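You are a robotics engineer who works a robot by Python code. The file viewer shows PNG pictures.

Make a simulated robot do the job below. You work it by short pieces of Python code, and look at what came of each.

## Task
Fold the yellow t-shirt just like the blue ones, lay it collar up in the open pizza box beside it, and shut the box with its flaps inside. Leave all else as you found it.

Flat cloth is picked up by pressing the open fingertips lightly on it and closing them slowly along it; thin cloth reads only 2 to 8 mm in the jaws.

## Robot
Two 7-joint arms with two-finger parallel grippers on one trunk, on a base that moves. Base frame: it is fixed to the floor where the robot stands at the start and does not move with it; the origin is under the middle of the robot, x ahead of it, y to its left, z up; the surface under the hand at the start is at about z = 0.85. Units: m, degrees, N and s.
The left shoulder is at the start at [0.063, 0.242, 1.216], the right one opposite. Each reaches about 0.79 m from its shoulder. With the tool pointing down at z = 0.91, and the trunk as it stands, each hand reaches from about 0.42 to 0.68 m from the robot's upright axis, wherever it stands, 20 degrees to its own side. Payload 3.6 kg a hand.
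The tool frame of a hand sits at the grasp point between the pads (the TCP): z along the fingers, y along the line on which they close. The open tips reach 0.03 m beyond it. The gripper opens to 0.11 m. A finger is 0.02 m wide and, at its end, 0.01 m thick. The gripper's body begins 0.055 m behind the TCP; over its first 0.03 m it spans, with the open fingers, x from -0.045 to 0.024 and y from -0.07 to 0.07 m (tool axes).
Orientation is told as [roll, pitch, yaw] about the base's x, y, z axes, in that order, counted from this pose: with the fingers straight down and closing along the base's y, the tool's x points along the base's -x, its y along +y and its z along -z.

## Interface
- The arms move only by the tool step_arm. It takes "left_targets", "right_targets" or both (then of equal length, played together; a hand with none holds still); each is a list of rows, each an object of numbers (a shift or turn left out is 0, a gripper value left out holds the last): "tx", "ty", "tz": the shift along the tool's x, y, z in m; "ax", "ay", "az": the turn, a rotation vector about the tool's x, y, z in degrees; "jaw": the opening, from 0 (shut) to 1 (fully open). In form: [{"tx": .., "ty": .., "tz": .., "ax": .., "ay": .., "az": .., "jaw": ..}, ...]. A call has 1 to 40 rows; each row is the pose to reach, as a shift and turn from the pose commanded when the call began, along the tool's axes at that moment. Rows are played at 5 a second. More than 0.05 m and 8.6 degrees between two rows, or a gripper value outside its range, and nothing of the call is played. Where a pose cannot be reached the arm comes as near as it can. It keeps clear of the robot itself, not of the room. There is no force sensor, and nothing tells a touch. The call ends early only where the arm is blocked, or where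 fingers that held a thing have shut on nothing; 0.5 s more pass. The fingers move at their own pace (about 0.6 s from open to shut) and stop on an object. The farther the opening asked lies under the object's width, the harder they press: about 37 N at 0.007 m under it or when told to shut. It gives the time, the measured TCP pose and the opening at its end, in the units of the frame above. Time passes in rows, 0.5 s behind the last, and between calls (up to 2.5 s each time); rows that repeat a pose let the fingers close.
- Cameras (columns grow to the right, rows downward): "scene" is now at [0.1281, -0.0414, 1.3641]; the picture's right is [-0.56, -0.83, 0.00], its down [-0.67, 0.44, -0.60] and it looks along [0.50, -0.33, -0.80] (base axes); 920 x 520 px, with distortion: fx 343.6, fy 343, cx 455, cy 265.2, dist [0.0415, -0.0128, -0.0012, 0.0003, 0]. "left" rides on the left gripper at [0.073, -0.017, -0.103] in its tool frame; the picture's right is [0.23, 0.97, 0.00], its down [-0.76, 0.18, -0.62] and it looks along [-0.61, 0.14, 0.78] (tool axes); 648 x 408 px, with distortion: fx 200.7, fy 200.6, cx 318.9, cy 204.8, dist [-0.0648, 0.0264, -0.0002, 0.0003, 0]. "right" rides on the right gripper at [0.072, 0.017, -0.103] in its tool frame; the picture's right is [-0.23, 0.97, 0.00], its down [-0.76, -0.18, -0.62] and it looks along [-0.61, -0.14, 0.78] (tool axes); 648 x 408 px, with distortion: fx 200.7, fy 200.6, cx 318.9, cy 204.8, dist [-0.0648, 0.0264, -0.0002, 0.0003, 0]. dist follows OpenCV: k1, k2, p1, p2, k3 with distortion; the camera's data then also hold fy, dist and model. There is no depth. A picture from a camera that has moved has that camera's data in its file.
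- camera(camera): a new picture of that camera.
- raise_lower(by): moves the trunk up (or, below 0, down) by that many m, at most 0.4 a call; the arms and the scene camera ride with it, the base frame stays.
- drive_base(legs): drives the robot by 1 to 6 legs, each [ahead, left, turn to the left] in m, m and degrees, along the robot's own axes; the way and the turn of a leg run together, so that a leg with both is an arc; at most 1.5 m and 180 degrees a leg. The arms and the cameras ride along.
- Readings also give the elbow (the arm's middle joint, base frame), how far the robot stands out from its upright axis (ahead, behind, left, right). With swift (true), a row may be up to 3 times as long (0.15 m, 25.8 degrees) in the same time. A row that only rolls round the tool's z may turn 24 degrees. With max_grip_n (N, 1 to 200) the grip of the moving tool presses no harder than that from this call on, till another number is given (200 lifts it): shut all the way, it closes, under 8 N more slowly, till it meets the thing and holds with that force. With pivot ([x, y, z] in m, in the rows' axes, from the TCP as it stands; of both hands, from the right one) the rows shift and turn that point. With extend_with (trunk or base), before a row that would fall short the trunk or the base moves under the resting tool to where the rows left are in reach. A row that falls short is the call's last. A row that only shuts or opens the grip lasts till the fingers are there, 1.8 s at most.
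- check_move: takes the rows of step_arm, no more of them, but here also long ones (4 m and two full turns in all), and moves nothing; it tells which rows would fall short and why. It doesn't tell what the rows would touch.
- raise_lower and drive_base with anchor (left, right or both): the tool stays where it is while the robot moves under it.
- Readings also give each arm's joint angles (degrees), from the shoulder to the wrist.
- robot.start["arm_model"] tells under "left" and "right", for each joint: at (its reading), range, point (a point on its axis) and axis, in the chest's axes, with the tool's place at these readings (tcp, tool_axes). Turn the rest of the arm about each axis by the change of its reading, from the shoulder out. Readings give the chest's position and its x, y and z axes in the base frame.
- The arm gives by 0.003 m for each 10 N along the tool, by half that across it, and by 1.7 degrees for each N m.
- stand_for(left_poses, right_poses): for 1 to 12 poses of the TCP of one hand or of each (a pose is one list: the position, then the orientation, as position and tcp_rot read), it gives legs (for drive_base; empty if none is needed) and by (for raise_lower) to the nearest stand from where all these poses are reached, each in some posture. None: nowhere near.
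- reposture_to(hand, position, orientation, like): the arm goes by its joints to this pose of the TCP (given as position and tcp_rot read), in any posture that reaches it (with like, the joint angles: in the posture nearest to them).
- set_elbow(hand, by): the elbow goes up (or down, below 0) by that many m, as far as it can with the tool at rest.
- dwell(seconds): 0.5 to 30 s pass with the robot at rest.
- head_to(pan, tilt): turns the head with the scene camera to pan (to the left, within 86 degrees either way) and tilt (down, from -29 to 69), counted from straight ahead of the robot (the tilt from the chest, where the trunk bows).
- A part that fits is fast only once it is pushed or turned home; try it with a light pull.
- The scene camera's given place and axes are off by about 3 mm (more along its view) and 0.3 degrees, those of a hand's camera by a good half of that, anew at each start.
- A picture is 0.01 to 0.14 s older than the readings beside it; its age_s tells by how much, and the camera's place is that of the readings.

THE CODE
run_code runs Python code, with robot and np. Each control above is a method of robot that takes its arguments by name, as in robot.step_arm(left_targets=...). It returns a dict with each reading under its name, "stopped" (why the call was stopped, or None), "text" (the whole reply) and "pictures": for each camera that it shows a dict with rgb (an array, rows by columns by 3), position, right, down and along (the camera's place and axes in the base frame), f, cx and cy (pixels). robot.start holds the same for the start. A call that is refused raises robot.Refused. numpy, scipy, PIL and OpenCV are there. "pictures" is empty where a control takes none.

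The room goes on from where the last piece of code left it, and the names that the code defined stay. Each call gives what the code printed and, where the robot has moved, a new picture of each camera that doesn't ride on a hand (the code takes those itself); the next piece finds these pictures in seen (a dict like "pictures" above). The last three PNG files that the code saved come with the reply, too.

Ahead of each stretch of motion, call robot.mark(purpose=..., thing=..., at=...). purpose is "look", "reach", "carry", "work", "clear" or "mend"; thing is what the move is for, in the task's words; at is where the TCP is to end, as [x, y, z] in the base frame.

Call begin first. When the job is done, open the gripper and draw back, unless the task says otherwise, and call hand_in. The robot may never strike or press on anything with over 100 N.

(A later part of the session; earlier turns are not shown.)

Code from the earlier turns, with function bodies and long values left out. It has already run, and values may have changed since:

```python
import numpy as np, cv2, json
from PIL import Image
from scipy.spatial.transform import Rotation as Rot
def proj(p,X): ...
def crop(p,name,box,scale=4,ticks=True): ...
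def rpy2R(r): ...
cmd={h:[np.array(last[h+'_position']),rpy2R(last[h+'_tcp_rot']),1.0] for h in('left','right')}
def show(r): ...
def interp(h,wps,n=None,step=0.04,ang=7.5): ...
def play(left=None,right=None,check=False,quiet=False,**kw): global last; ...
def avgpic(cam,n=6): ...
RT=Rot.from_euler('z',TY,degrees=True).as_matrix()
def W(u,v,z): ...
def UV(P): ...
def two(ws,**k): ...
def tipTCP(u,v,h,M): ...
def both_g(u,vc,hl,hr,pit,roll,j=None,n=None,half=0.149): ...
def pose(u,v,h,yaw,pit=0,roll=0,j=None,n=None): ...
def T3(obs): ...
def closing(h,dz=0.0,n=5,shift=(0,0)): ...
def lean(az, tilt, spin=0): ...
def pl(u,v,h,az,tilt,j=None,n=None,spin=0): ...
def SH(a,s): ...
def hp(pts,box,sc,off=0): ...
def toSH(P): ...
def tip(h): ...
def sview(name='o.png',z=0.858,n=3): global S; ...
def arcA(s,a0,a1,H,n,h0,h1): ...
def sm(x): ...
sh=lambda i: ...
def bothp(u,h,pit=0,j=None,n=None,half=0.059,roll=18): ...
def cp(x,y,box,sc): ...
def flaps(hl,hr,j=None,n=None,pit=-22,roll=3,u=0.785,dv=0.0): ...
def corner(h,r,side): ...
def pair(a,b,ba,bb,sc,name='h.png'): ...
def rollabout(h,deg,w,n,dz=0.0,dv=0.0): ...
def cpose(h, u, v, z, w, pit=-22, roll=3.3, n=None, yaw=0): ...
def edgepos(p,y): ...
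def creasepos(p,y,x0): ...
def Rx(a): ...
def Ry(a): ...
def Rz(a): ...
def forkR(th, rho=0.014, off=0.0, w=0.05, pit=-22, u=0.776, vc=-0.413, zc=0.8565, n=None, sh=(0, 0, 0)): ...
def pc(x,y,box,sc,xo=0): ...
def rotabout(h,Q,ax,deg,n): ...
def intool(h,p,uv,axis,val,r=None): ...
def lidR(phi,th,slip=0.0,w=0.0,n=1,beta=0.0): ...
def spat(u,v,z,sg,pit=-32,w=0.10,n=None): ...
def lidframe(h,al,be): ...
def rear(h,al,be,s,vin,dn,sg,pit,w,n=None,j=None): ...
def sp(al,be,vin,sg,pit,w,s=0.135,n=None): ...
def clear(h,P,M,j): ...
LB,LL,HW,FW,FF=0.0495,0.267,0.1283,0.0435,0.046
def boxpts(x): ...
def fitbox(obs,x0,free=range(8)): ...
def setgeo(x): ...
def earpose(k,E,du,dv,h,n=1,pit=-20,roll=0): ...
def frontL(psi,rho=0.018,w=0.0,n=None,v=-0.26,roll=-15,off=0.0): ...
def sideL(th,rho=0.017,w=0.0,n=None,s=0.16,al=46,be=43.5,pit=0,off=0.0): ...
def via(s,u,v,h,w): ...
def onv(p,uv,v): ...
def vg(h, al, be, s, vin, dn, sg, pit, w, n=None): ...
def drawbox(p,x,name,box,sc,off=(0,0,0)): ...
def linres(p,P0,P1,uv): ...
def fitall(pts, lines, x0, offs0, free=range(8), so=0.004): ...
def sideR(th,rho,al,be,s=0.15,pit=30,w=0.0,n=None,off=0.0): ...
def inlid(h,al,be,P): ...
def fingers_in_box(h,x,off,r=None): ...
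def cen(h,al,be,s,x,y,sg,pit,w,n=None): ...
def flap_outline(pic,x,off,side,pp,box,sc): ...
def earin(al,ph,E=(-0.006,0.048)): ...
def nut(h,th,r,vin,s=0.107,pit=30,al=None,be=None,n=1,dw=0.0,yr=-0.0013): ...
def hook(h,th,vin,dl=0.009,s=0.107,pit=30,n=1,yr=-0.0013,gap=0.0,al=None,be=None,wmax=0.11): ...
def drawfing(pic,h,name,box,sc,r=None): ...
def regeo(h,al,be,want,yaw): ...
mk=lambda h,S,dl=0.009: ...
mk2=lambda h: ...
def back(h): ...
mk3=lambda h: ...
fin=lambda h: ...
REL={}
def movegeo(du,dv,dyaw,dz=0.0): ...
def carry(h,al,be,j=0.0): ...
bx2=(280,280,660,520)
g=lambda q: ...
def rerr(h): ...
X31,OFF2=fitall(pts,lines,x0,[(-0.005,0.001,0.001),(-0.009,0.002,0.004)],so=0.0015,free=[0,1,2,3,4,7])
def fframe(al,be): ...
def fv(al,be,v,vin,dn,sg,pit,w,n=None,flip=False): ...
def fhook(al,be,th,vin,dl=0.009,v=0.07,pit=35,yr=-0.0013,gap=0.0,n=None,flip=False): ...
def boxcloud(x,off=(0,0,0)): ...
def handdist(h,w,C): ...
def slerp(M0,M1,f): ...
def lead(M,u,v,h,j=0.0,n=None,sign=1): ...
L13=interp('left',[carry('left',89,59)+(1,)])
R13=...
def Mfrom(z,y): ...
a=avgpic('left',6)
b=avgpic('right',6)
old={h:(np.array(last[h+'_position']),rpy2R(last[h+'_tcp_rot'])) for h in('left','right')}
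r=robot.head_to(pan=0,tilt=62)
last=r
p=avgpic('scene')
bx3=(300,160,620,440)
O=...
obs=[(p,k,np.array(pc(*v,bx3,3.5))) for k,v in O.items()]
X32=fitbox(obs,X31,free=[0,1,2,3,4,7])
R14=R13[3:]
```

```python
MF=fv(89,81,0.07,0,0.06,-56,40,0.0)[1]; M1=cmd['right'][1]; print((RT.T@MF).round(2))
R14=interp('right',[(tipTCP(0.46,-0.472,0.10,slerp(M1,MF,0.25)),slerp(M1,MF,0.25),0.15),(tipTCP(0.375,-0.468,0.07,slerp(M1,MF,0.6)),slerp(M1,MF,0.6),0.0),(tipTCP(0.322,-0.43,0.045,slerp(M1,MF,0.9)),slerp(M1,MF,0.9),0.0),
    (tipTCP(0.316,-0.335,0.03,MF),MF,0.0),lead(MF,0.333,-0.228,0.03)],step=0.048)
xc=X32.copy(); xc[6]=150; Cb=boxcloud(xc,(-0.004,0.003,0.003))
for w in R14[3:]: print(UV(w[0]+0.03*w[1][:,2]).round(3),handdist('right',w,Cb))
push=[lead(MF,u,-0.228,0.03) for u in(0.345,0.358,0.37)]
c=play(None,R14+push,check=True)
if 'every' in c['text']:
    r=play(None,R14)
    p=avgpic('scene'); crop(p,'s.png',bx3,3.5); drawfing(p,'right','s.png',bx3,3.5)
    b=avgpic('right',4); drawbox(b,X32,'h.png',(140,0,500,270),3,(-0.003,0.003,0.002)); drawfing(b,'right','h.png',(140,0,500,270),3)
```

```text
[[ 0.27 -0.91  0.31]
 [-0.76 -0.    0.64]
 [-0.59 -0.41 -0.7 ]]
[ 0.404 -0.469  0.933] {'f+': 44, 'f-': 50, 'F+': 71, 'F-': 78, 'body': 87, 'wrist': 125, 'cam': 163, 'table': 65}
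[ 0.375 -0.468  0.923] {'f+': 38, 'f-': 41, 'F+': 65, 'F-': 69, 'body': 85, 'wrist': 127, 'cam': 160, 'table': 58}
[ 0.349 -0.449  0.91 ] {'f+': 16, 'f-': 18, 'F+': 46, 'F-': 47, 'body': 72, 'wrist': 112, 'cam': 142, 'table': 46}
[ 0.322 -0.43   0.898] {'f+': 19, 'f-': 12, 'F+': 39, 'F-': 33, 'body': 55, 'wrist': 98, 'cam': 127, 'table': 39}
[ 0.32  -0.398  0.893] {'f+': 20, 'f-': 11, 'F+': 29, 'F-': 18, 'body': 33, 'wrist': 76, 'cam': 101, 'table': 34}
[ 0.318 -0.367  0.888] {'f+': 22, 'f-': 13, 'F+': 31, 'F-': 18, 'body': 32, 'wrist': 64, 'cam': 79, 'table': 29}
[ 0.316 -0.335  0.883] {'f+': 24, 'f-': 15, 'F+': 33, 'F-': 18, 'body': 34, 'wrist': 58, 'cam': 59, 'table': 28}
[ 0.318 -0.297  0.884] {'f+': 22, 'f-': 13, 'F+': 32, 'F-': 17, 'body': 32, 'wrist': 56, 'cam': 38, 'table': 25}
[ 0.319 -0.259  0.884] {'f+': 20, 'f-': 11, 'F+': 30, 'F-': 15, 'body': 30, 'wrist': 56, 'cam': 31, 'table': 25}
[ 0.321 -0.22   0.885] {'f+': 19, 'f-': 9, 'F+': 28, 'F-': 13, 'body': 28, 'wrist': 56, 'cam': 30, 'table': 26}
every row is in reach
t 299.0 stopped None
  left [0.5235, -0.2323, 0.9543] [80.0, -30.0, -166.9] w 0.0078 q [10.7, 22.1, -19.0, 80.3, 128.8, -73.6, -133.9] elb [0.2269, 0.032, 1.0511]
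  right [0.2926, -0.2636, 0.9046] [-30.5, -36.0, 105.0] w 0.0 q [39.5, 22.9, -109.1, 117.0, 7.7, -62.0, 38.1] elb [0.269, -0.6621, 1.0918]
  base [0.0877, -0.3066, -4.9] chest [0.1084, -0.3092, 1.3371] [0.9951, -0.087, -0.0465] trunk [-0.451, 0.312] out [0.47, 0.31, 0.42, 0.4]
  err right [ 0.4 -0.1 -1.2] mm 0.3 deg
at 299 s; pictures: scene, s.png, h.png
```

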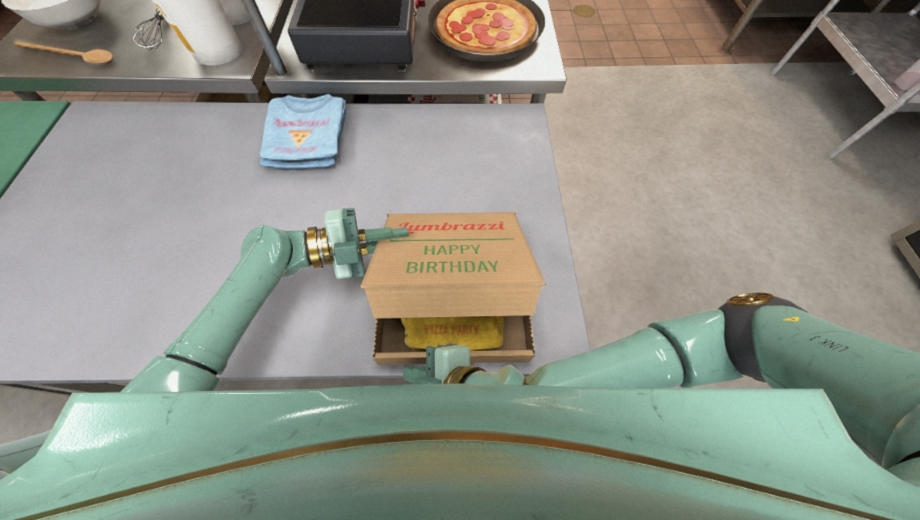

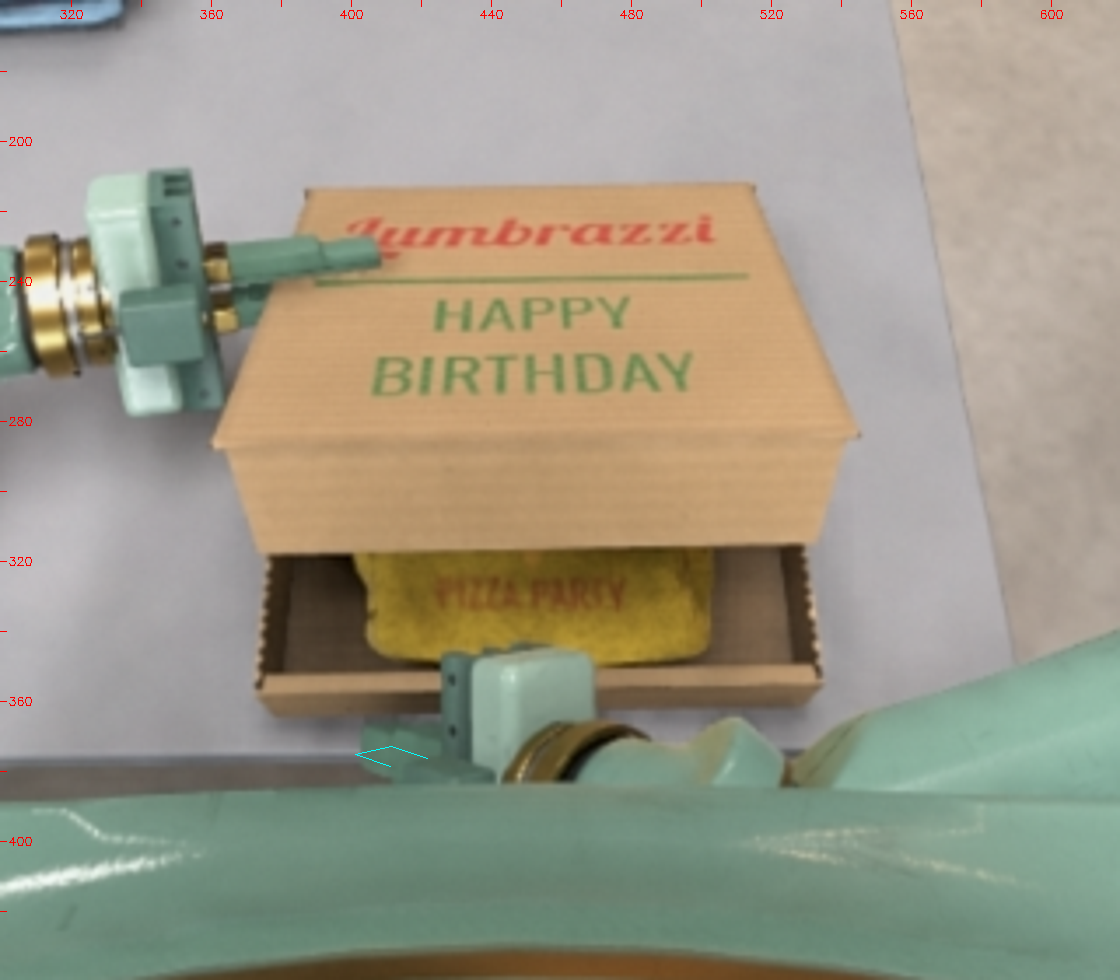

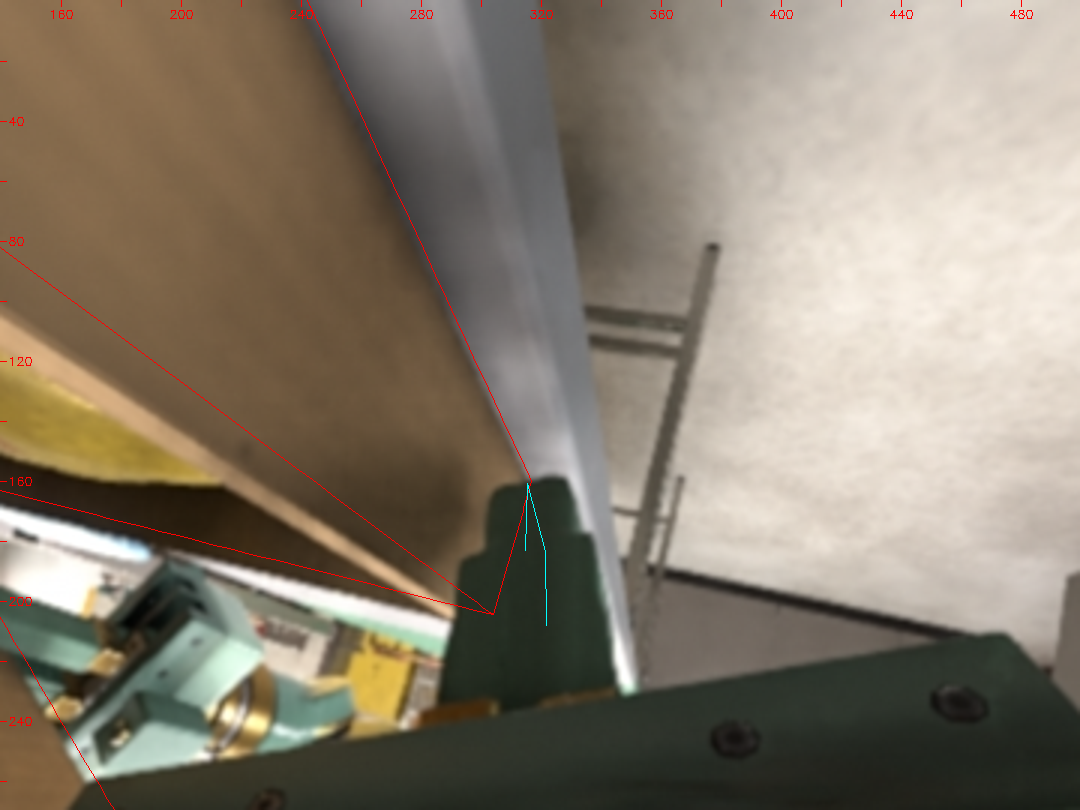

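```python
MF2=fv(89,81,0.07,0,0.06,-47,40,0.0)[1]
R15=interp('right',[lead(slerp(MF,MF2,0.5),0.343,-0.228,0.026,n=1),lead(slerp(MF,MF2,0.8),0.351,-0.228,0.026,n=1),lead(MF2,0.359,-0.228,0.026,n=1),lead(MF2,0.3675,-0.228,0.026,n=1)])
PL,ML,_=cmd['left']
L15=interp('left',[(PL+RT@np.array(d),ML,0.0,1) for d in((0,0,0.0005),(0.0015,0,0.001),(0.004,0,0.002),(0.007,0,0.0025))])
xc=X32.copy(); xc[0]=0.645; xc[3:5]=[89,59.3]; xc[6]=90; print(handdist('right',R15[-1],boxcloud(xc,(-0.002,0.003,0.004))))
c=play(L15,R15,check=True)
if 'every' in c['text']:
    robot.mark(purpose='work',thing='pizza box',at=[float(x) for x in R15[-1][0]])
    r=play(L15,R15)
    p=avgpic('scene'); crop(p,'s.png',bx3,3.5)
    a=avgpic('left',6); b=avgpic('right',4); Image.fromarray(np.hstack([g(a)['rgb'],b['rgb']])).save('g.png'); crop(g(a),'h.png',(230,20,390,200),5)
    print(rerr('left'),rerr('right'))
```

```text
{'f+': 8, 'f-': 3, 'F+': 20, 'F-': 8, 'body': 27, 'wrist': 49, 'cam': 23, 'table': 15}
every row is in reach
t 300.2 stopped None
  left [0.5323, -0.2322, 0.9567] [79.9, -29.9, -166.3] w 0.0078 q [12.0, 21.8, -18.9, 79.2, 128.5, -73.5, -133.7] elb [0.2332, 0.0301, 1.0519]
  right [0.3211, -0.2654, 0.8974] [-40.0, -32.6, 110.6] w 0.0 q [39.8, 22.3, -109.6, 112.8, -0.9, -60.6, 38.3] elb [0.2711, -0.659, 1.093]
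  base [0.0877, -0.3066, -4.9] chest [0.1084, -0.3092, 1.3375] [0.9951, -0.087, -0.0464] trunk [-0.451, 0.312] out [0.48, 0.31, 0.41, 0.4]
  err left [2.3 1.  0.8] mm 0.7 deg
  err right [-2.2  0.5 -0.8] mm 0.5 deg
(array([2.2, 1.2, 0.8]), array([ 0.1 , -0.51,  0.5 ])) (array([-2.2,  0.4, -0.8]), array([-0.12,  0.21,  0.4 ]))
at 300 s; pictures: scene, s.png, g.png, h.png
```

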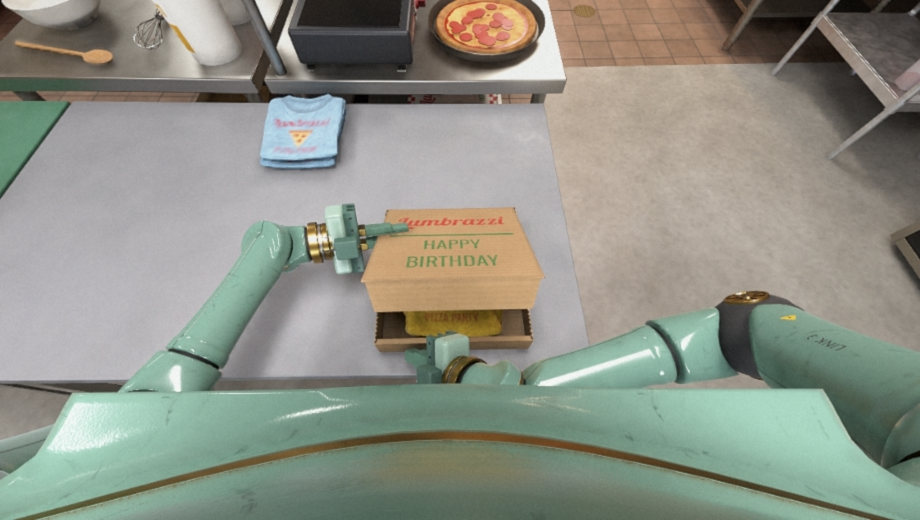

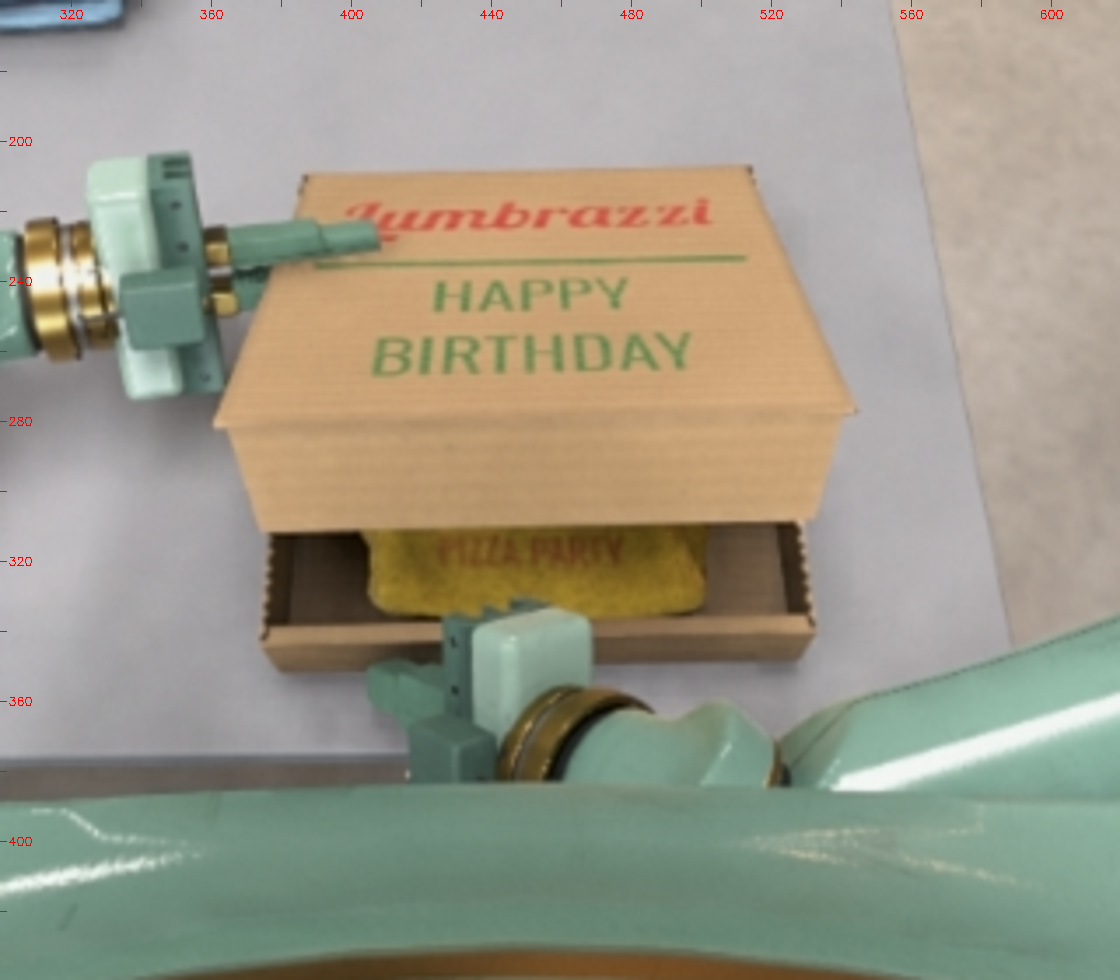

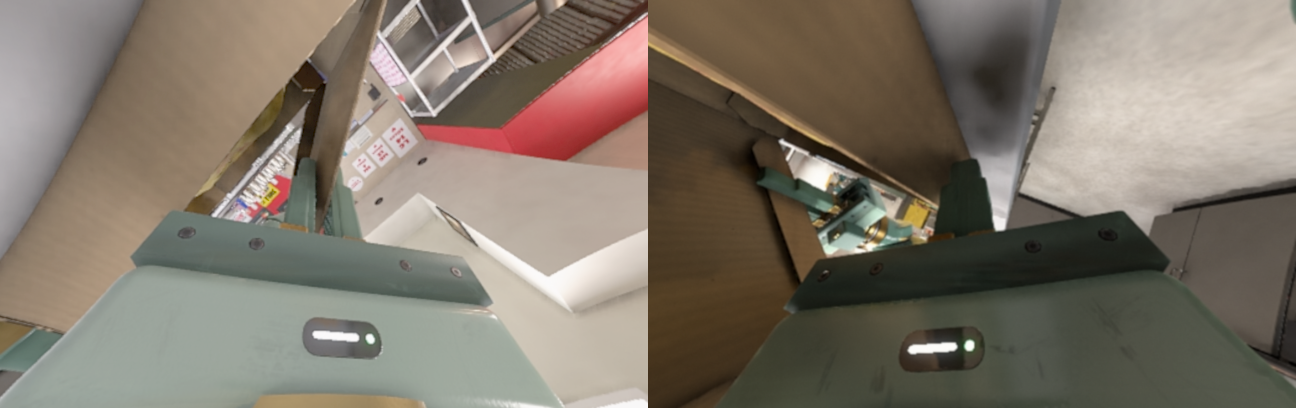

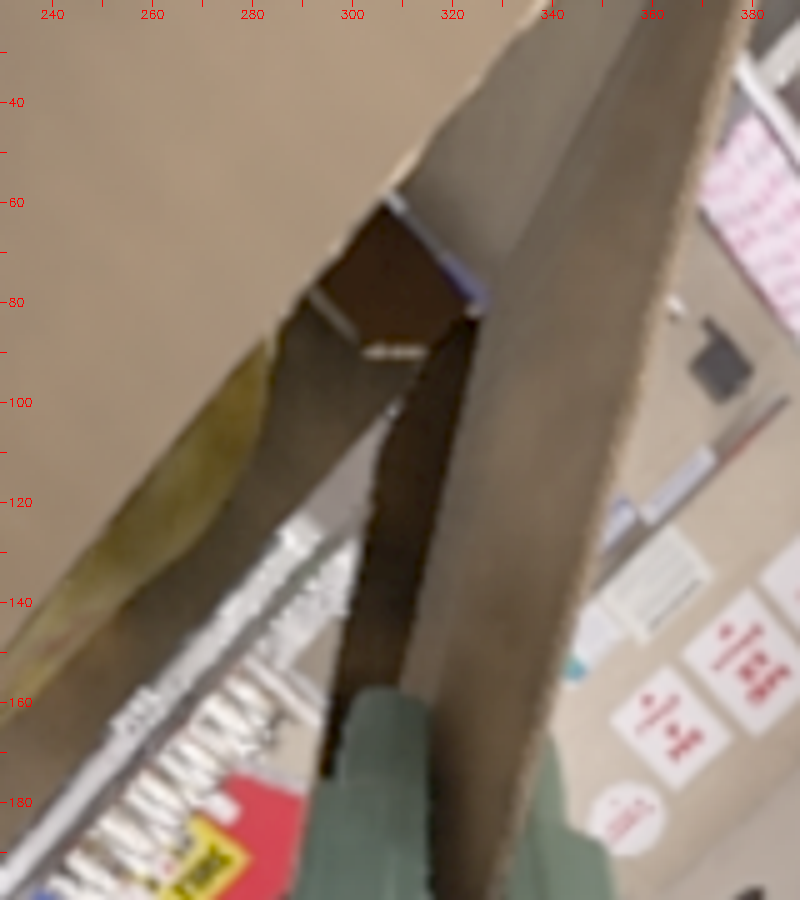

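```python
O={'BL':(303,177),'BR':(753,167),'CL':(214,426),'CR':(857,410),'EL':(262,531),'ER':(815,519),'TL':(260,642),'TR':(816,634),'tL':(280,672),'tR':(799,660)}
obs=[(p,k,np.array(pc(*v,bx3,3.5))) for k,v in O.items()]
X33=fitbox(obs,X32,free=[0,1,2,3,4,7])
fingers_in_box('left',X33,(-0.004,0.001,0))
bnd=lambda s:np.interp(s,[0.0065,0.007,0.008,0.012,0.018,0.0235,0.034,0.044,0.056],[0,0.002,0.008,0.0156,0.022,0.027,0.0335,0.039,0.0435])
def block(al,ph,gam,top=0.0485,e0=0.0047):
    B=LB*np.array([np.cos(np.radians(al)),np.sin(np.radians(al))]); c,s_=np.cos(np.radians(ph)),np.sin(np.radians(ph)); t=np.linspace(0,0.05,501); gm=np.radians(gam)
    du=-0.006-t*np.sin(gm)-B[0]-0.0013; dz=top-B[1]; x=-0.003+t*np.cos(gm); s=du*c+dz*s_; d=-du*s_+dz*c
    r=np.hypot(x,d); psi=np.degrees(np.arctan2(d,x)); hit=(r<bnd(s))&(psi<=92)
    return (round(180-psi[hit].min()),round(float((bnd(s)-r)[hit].max()*1000),1)) if hit.any() else None
for al in(72,84,87,90,92):
    print(al,[(ph,[block(al,ph,gm) for gm in(0,30,45)]) for ph in(148,140,134)])
crop(g(a),'h.png',(275,50,345,120),12); crop(dict(b,rgb=np.clip((b['rgb']/255.)**0.5*255,0,255).astype(np.uint8)),'g.png',(40,70,200,200),6)
```

```text
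uA 0.6454 v0 -0.2962 yaw 0.8 alpha 86.7 beta 61.9 (phi 148.6) L 174.0 R 174.0 front 70.5 tilt 0.0 rms 0.56
left rear [([0.1103, 0.0532, -0.0007], 'r 0.0532 ang -179.3'), ([0.091, 0.048, -0.0008], 'r 0.0480 ang -179.1')]
left front [([0.1103, 0.053, 0.0071], 'r 0.0535 ang 172.3'), ([0.091, 0.0478, 0.007], 'r 0.0484 ang 171.6')]
72 [(148, [(153, 13.0), (144, 13.5), (136, 13.9)]), (140, [(143, 8.8), (133, 8.9), (125, 9.0)]), (134, [(132, 5.4), (123, 5.4), (116, 5.3)])]
84 [(148, [(143, 4.9), (145, 7.3), (139, 8.4)]), (140, [(121, 1.5), (133, 4.0), (129, 4.6)]), (134, [None, (120, 0.6), (117, 1.9)])]
87 [(148, [(125, 1.3), (146, 5.5), (140, 7.0)]), (140, [None, (133, 1.6), (130, 3.8)]), (134, [None, None, (117, 0.8)])]
90 [(148, [None, (146, 2.4), (141, 5.8)]), (140, [None, None, (131, 2.6)]), (134, [None, None, None])]
92 [(148, [None, (146, 0.3), (142, 5.0)]), (140, [None, None, (132, 1.8)]), (134, [None, None, None])]
at 300 s; pictures: h.png, g.png
```

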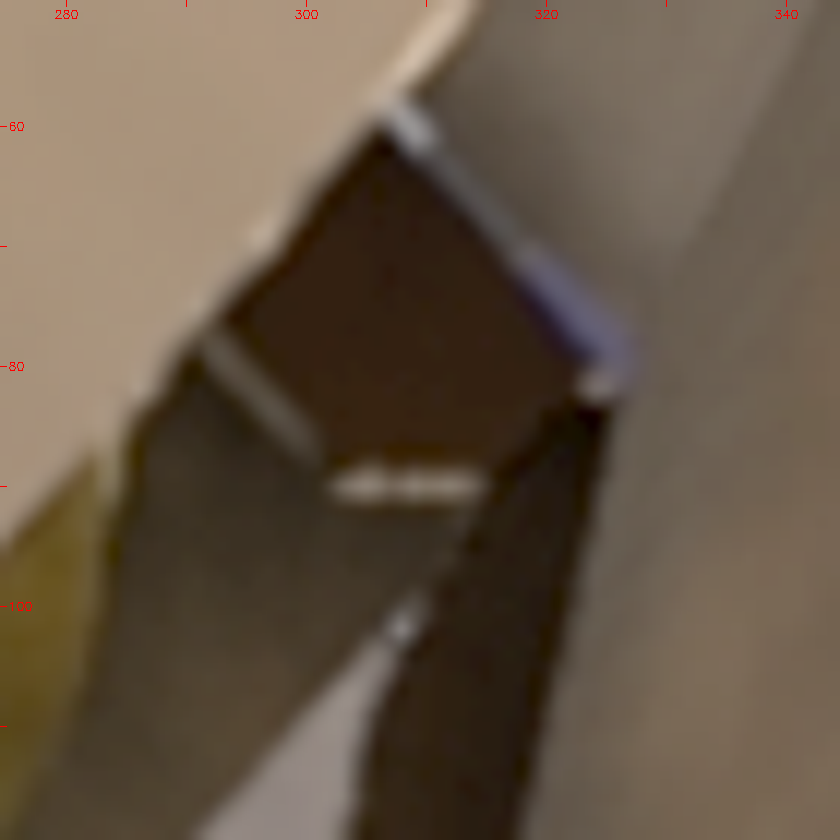

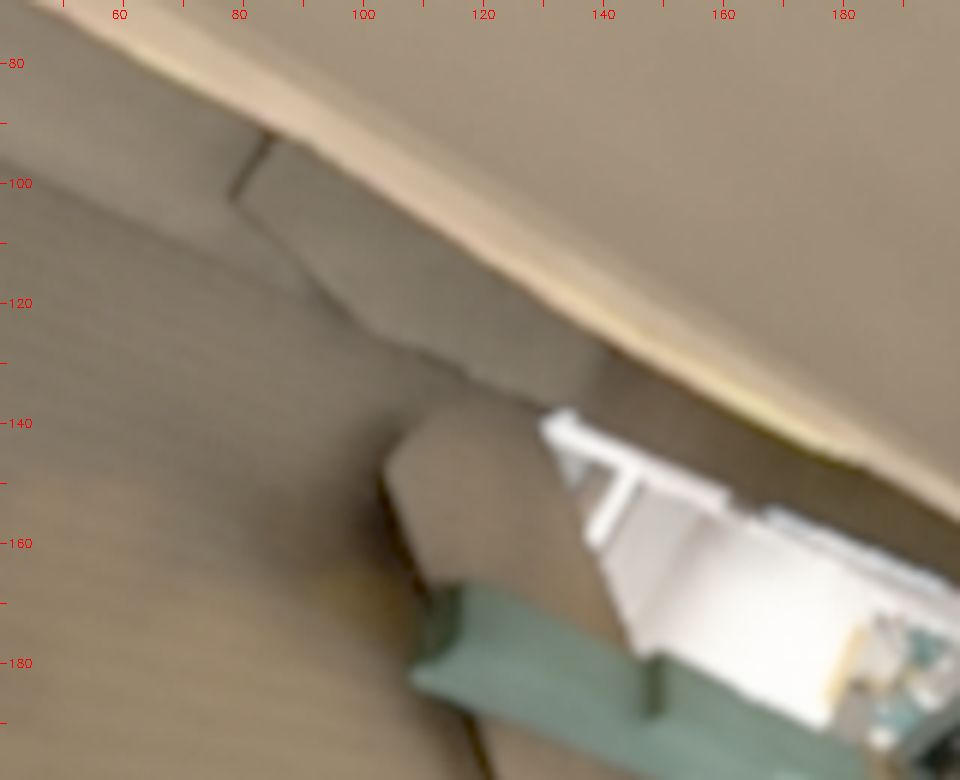

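```python
def earpts(x,side,gam,off=(0,0,0),Le=0.055):
    k=-1 if side=='R' else 1; Bx=RT@Rz(x[2]); W0=W(x[0],x[1],0.853)+RT@np.array(off)+Bx@[-0.006,k*0.1315,0]; e=Bx@[-np.sin(np.radians(gam)),-k*np.cos(np.radians(gam)),0]
    return np.array([W0+[0,0,0.048],W0+e*Le*0.65+[0,0,0.048],W0+e*Le+[0,0,0.036],W0+e*Le+[0,0,0.003]])
for gm in(0,20,30,40,50): print(gm,proj(a,earpts(X33,'R',gm,(-0.004,0.001,0))).round(0).tolist())
AL,BE=89.5,59
cmd['left'][2]=0.008/0.11; regeo('left',AL,BE,(0.110,0.053,-0.001),0.5); cmd['left'][2]=0.0
Bp,F=lidframe('left',AL,BE); REL['left']=(F.T@(cmd['left'][0]-Bp),F.T@cmd['left'][1])
L16=[carry('left',89.5,be) for be in(55.5,52,48.5)]
robot.mark(purpose='work',thing='pizza box lid',at=[float(x) for x in L16[-1][0]])
r=play(L16,None)
p=avgpic('scene'); crop(p,'s.png',bx3,3.5)
a=avgpic('left',6); b=avgpic('right',4); Image.fromarray(np.hstack([g(a)['rgb'],g(b)['rgb']])).save('g.png'); crop(g(a),'h.png',(230,20,390,200),5)
print(rerr('left'),rerr('right'))
```

```text
0 [[325.0, 81.0], [327.0, 77.0], [322.0, 66.0], [303.0, 45.0]]
20 [[325.0, 81.0], [321.0, 84.0], [312.0, 79.0], [293.0, 58.0]]
30 [[325.0, 81.0], [318.0, 87.0], [307.0, 84.0], [289.0, 65.0]]
40 [[325.0, 81.0], [316.0, 90.0], [303.0, 89.0], [285.0, 71.0]]
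50 [[325.0, 81.0], [313.0, 93.0], [300.0, 94.0], [283.0, 76.0]]
left {'uA': 0.6394, 'vc': -0.1687, 'z': 0.8515, 'yaw': 0.5}
t 301.4 stopped None
  left [0.5433, -0.2335, 0.9726] [75.7, -39.9, -164.0] w 0.0081 q [15.8, 24.7, -22.7, 80.3, 128.5, -72.6, -119.6] elb [0.2511, 0.0411, 1.0619]
  right [0.3222, -0.2655, 0.8973] [-40.2, -32.5, 110.6] w 0.0 q [39.9, 22.3, -109.5, 112.6, -1.0, -60.7, 38.3] elb [0.2711, -0.659, 1.093]
  base [0.0877, -0.3066, -4.9] chest [0.1084, -0.3092, 1.3375] [0.9951, -0.0871, -0.0464] trunk [-0.451, 0.312] out [0.49, 0.31, 0.43, 0.4]
  err left [1.9 0.5 0.6] mm 0.6 deg
(array([1.8, 0.6, 0.6]), array([ 0.22, -0.44,  0.36])) (array([-1.1,  0.3, -0.9]), array([-0.14,  0.02,  0.29]))
at 301 s; pictures: scene, s.png, g.png, h.png
```

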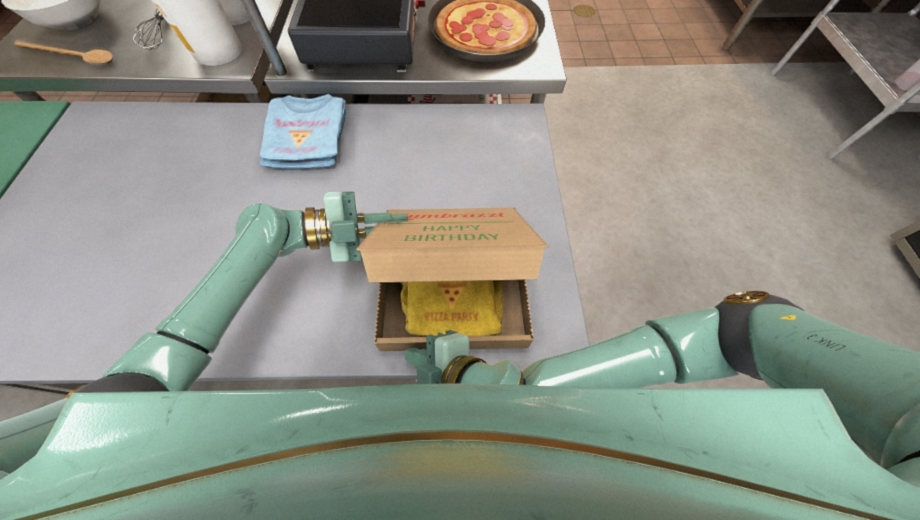

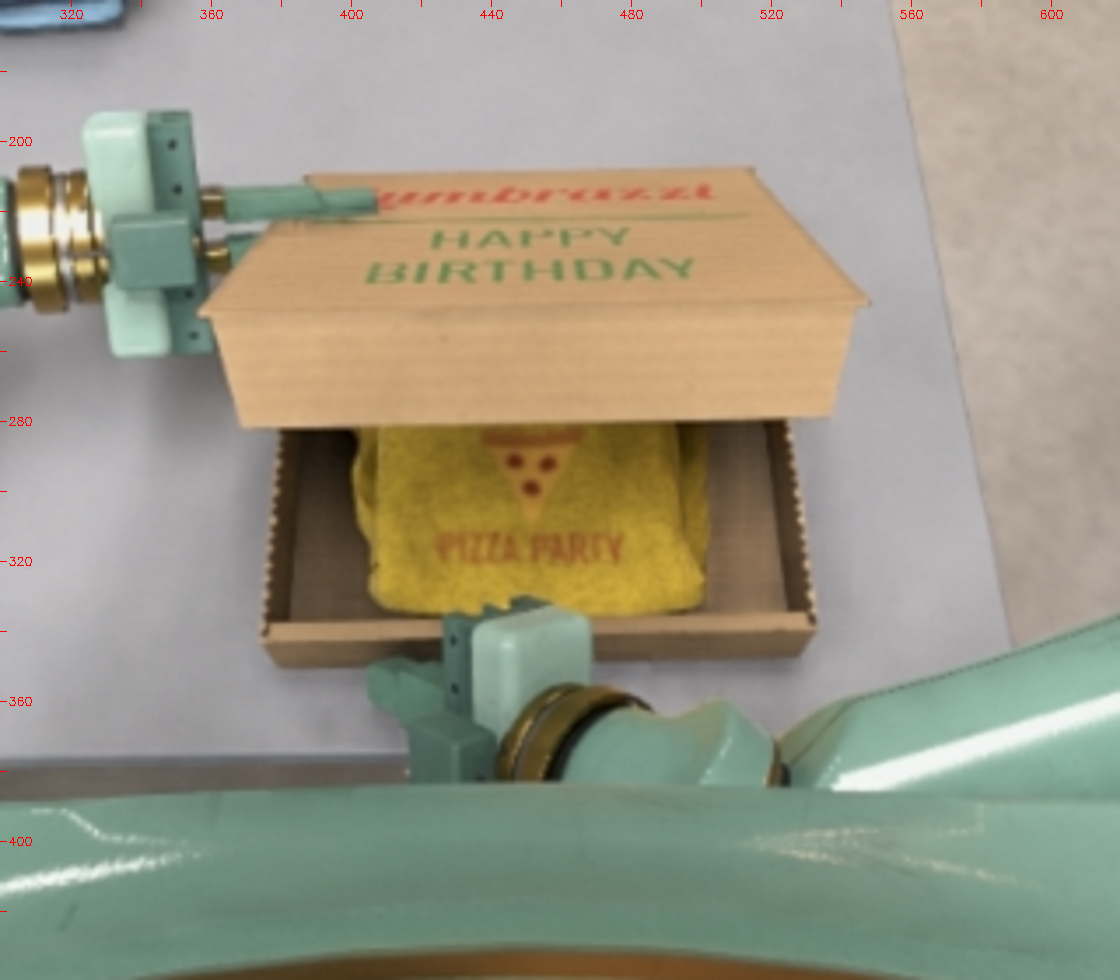

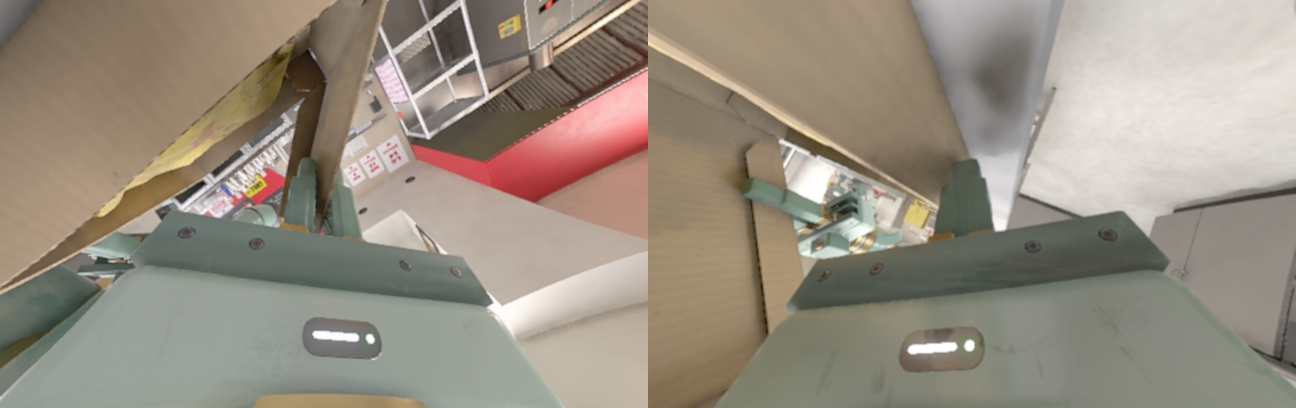

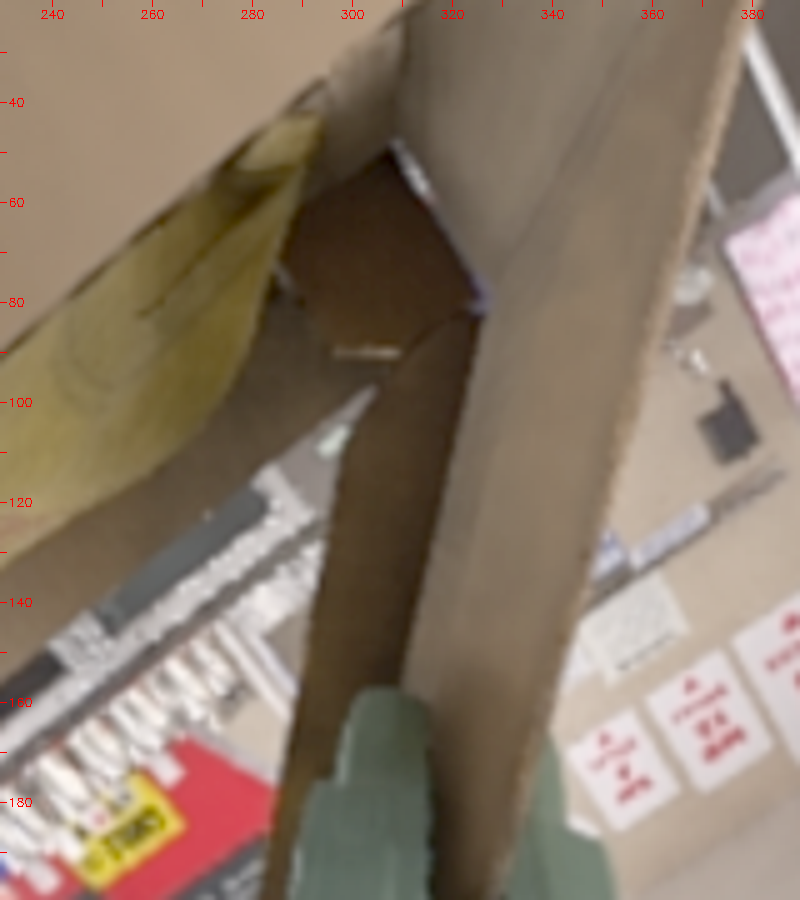

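```python
L16=[carry('left',89.5,be) for be in(45,41.5,38)]
robot.mark(purpose='mend',thing='pizza box right flap',at=[float(x) for x in L16[-1][0]])
r=play(L16,None)
p=avgpic('scene'); crop(p,'s.png',bx3,3.5)
a=avgpic('left',6); b=avgpic('right',4); Image.fromarray(np.hstack([g(a)['rgb'],g(b)['rgb']])).save('g.png'); crop(g(a),'h.png',(230,20,390,200),5)
print(rerr('left'),rerr('right'))
```

```text
t 302.2 stopped None
  left [0.5576, -0.234, 0.9857] [70.7, -49.5, -160.5] w 0.0081 q [20.8, 26.5, -26.4, 78.7, 130.1, -73.5, -106.9] elb [0.2731, 0.0469, 1.0739]
  right [0.3226, -0.2654, 0.8972] [-40.2, -32.5, 110.6] w 0.0 q [39.9, 22.3, -109.5, 112.6, -1.0, -60.7, 38.3] elb [0.2721, -0.6592, 1.0931]
  base [0.0877, -0.3066, -4.9] chest [0.1088, -0.3093, 1.3375] [0.9951, -0.087, -0.0467] trunk [-0.451, 0.312] out [0.51, 0.31, 0.44, 0.4]
  err left [ 2.   1.  -0.1] mm 0.8 deg
(array([ 1.9,  1.1, -0.1]), array([ 0.03, -0.71,  0.31])) (array([-0.7,  0.5, -1. ]), array([-0.14,  0.02,  0.29]))
at 302 s; pictures: scene, s.png, g.png, h.png
```

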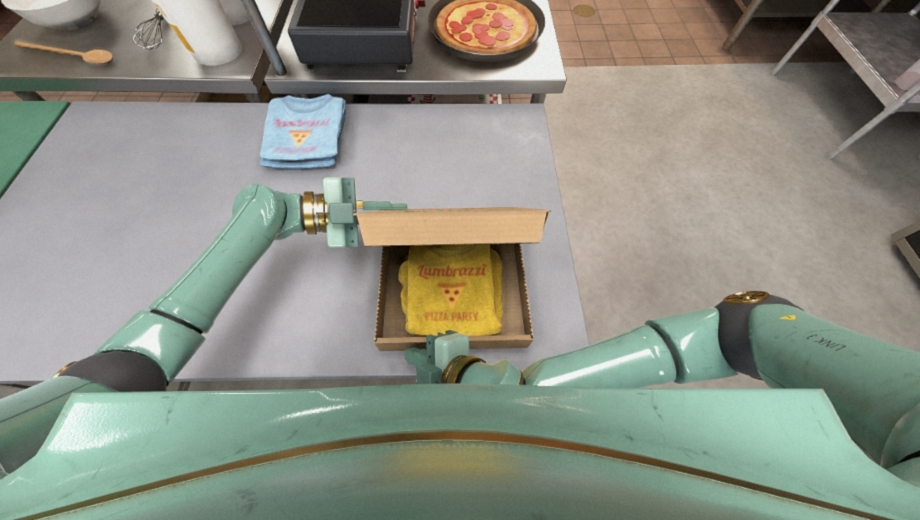

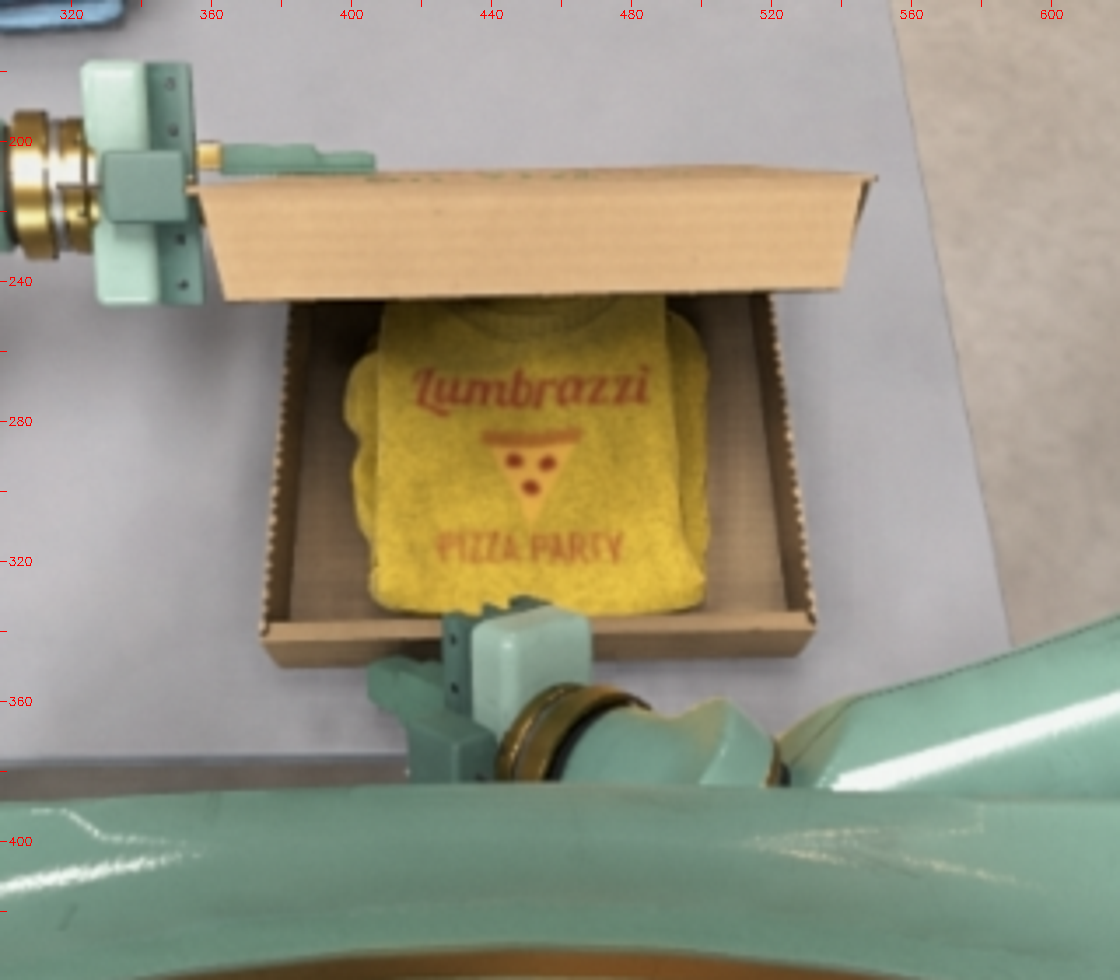

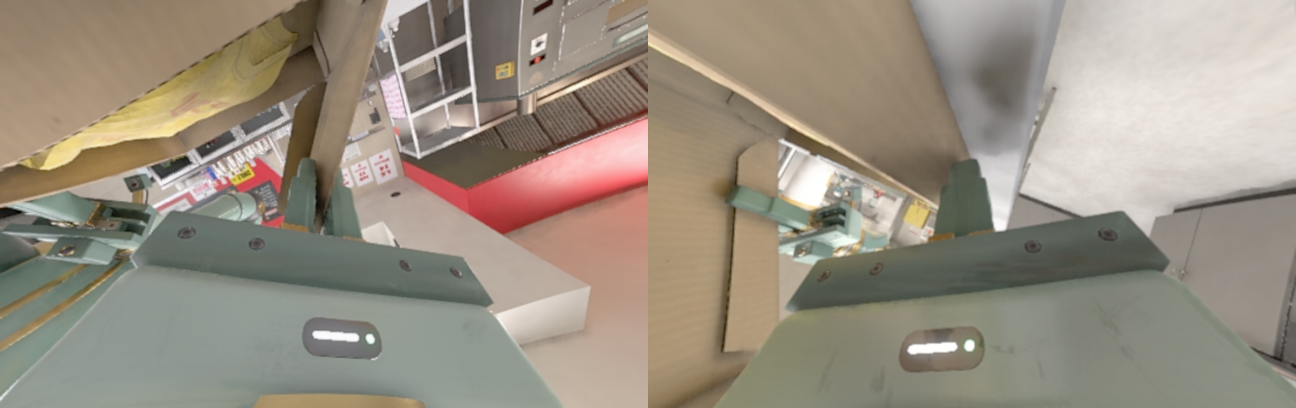

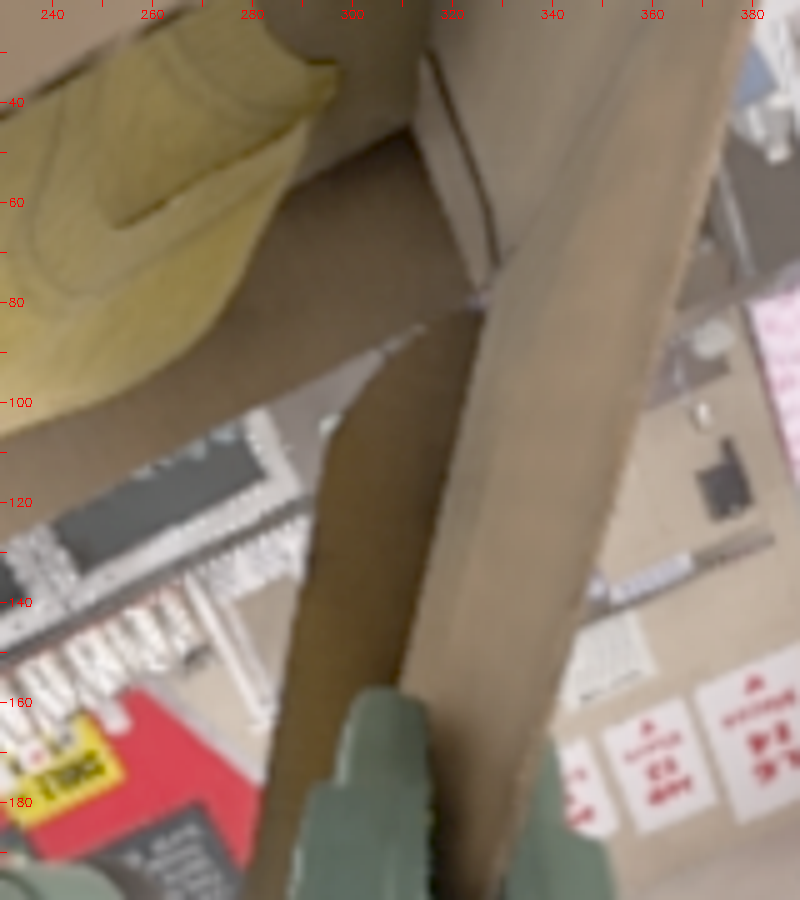

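```python
O={'CL':(186,190),'CR':(877,178),'EL':(226,300),'ER':(840,290),'TL':(260,639),'TR':(816,629),'tL':(280,667),'tR':(799,656)}
obs=[(p,k,np.array(pc(*v,bx3,3.5))) for k,v in O.items()]
x0=X33.copy(); x0[3:5]=[89,39]
X34=fitbox(obs,x0,free=[0,1,2,4,7])
p=avgpic('scene',12); bz=(525,200,560,255); crop(p,'s.png',bz,18); im=np.array(Image.open('s.png'))
for th,col in((80,(255,0,0)),(90,(0,200,0)),(100,(0,0,255))):
    x=X34.copy(); x[6]=th; P=boxpts(x); q=proj(p,[P['cR'],P['FR'],P['KR']]); print(th,q.round(1).tolist(),proj(a,[P['KR']+RT@[-0.004,0.001,0]]).round(1))
    cv2.polylines(im,[((q-bz[:2]+0.5)*18).round().astype(np.int32)],False,col,1)
Image.fromarray(im).save('s.png')
```

```text
uA 0.6482 v0 -0.2973 yaw 0.5 alpha 89.0 beta 39.4 (phi 128.4) L 174.0 R 174.0 front 60.3 tilt 0.0 rms 0.63
80 [[548.7, 209.9], [549.8, 240.8], [522.1, 230.0]] [[296.5 108.3]]
90 [[548.7, 209.9], [544.3, 241.4], [518.2, 230.4]] [[295.8 108. ]]
100 [[548.7, 209.9], [538.8, 241.0], [514.3, 230.2]] [[295.9 107.8]]
at 302 s; pictures: s.png
```

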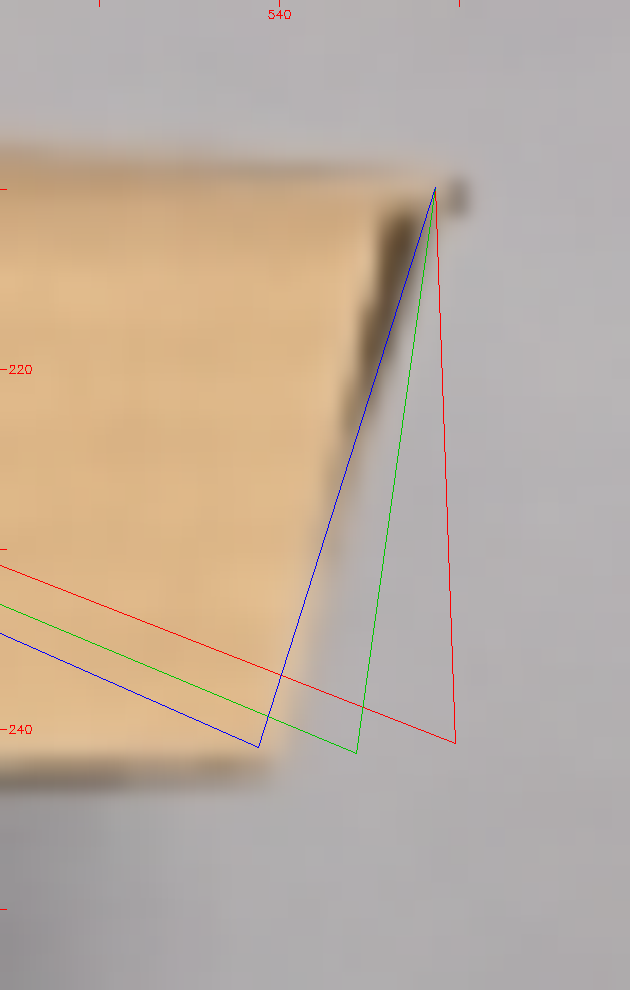

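```python
L17=[carry('left',89.5,be) for be in(43,48,53.5,58.5)]
robot.mark(purpose='work',thing='pizza box lid',at=[float(x) for x in L17[-1][0]])
r=play(L17,None)
p=avgpic('scene'); crop(p,'s.png',bx3,3.5)
a=avgpic('left',6); b=avgpic('right',4); crop(g(a),'h.png',(230,20,390,200),5)
print(rerr('left'),rerr('right'))
AL,BE=89.5,58.5
schR=[(165,0.053,15,0.0095),(155,0.053,15,0.0095),(145,0.0525,16,0.009),(135,0.052,17,0.008),(125,0.0515,18,0.007),(115,0.051,19,0.006),(105,0.050,20,0.005),(94,0.049,21,0.004)]
L18=interp('left',[hook('left',t,v,dl=d,pit=q,yr=-0.001,s=0.110) for t,v,q,d in schR])
xc=X33.copy(); xc[:5]=[0.6475,-0.297,0.5,89.5,58.5]
for w,(t,_,_,_) in zip(L18,schR):
    xc[5]=174; xc[6]=99; C=boxcloud(xc,(-0.004,0.001,0)); C=C[UV(C[0])[2]*0+C[:,2]<0.9025]
    print(t,inlid('left',AL,BE,w[0]+w[1]@[-0.01,w[2]*0.055,0.03]),inlid('left',AL,BE,w[0]+w[1]@[-0.01,-w[2]*0.055,0.03]),round(w[2]*110,1),handdist('left',w,C))
c=play(L18,None,check=True)
```

```text
t 303.4 stopped None
  left [0.5321, -0.232, 0.9571] [80.0, -30.1, -166.6] w 0.0078 q [11.9, 21.5, -18.4, 79.2, 128.4, -74.3, -133.1] elb [0.233, 0.0289, 1.0521]
  right [0.3228, -0.2656, 0.8971] [-40.3, -32.5, 110.5] w 0.0 q [39.9, 22.3, -109.5, 112.6, -1.0, -60.7, 38.3] elb [0.2721, -0.6592, 1.0931]
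  base [0.0877, -0.3066, -4.9] chest [0.1086, -0.3091, 1.3375] [0.9951, -0.087, -0.0465] trunk [-0.451, 0.312] out [0.48, 0.31, 0.41, 0.4]
  err left [1.6 1.2 0.4] mm 0.9 deg
(array([1.5, 1.3, 0.4]), array([-0.04, -0.85,  0.25])) (array([-0.5,  0.3, -1.1]), array([-0.11, -0.06,  0.13]))
165 [ 0.11   0.053 -0.001] [0.11   0.0511 0.0137] 14.8 {'f+': 62, 'f-': 42, 'F+': 62, 'F-': 35, 'body': 36, 'wrist': 77, 'cam': 79, 'table': 46}
155 [ 0.11   0.053 -0.001] [0.11   0.0482 0.0216] 23.1 {'f+': 65, 'f-': 37, 'F+': 64, 'F-': 31, 'body': 43, 'wrist': 83, 'cam': 84, 'table': 50}
145 [ 0.11    0.0525 -0.001 ] [0.11   0.0435 0.0286] 31.0 {'f+': 67, 'f-': 32, 'F+': 67, 'F-': 27, 'body': 50, 'wrist': 89, 'cam': 90, 'table': 56}
135 [ 0.11   0.052 -0.001] [0.11   0.0372 0.0347] 38.7 {'f+': 70, 'f-': 27, 'F+': 70, 'F-': 23, 'body': 59, 'wrist': 97, 'cam': 97, 'table': 61}
125 [ 0.11    0.0515 -0.001 ] [0.11   0.0301 0.0396] 45.9 {'f+': 72, 'f-': 22, 'F+': 73, 'F-': 22, 'body': 68, 'wrist': 104, 'cam': 105, 'table': 58}
115 [ 0.11   0.051 -0.001] [0.11   0.0222 0.0432] 52.8 {'f+': 73, 'f-': 17, 'F+': 76, 'F-': 24, 'body': 76, 'wrist': 112, 'cam': 112, 'table': 56}
105 [ 0.11   0.05  -0.001] [0.11   0.014  0.0454] 58.8 {'f+': 73, 'f-': 11, 'F+': 78, 'F-': 29, 'body': 84, 'wrist': 119, 'cam': 118, 'table': 55}
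94 [ 0.11   0.049 -0.001] [0.11   0.0047 0.0462] 64.8 {'f+': 73, 'f-': 8, 'F+': 81, 'F-': 37, 'body': 91, 'wrist': 126, 'cam': 123, 'table': 56}
every row is in reach
at 303 s; pictures: scene, s.png, h.png
```

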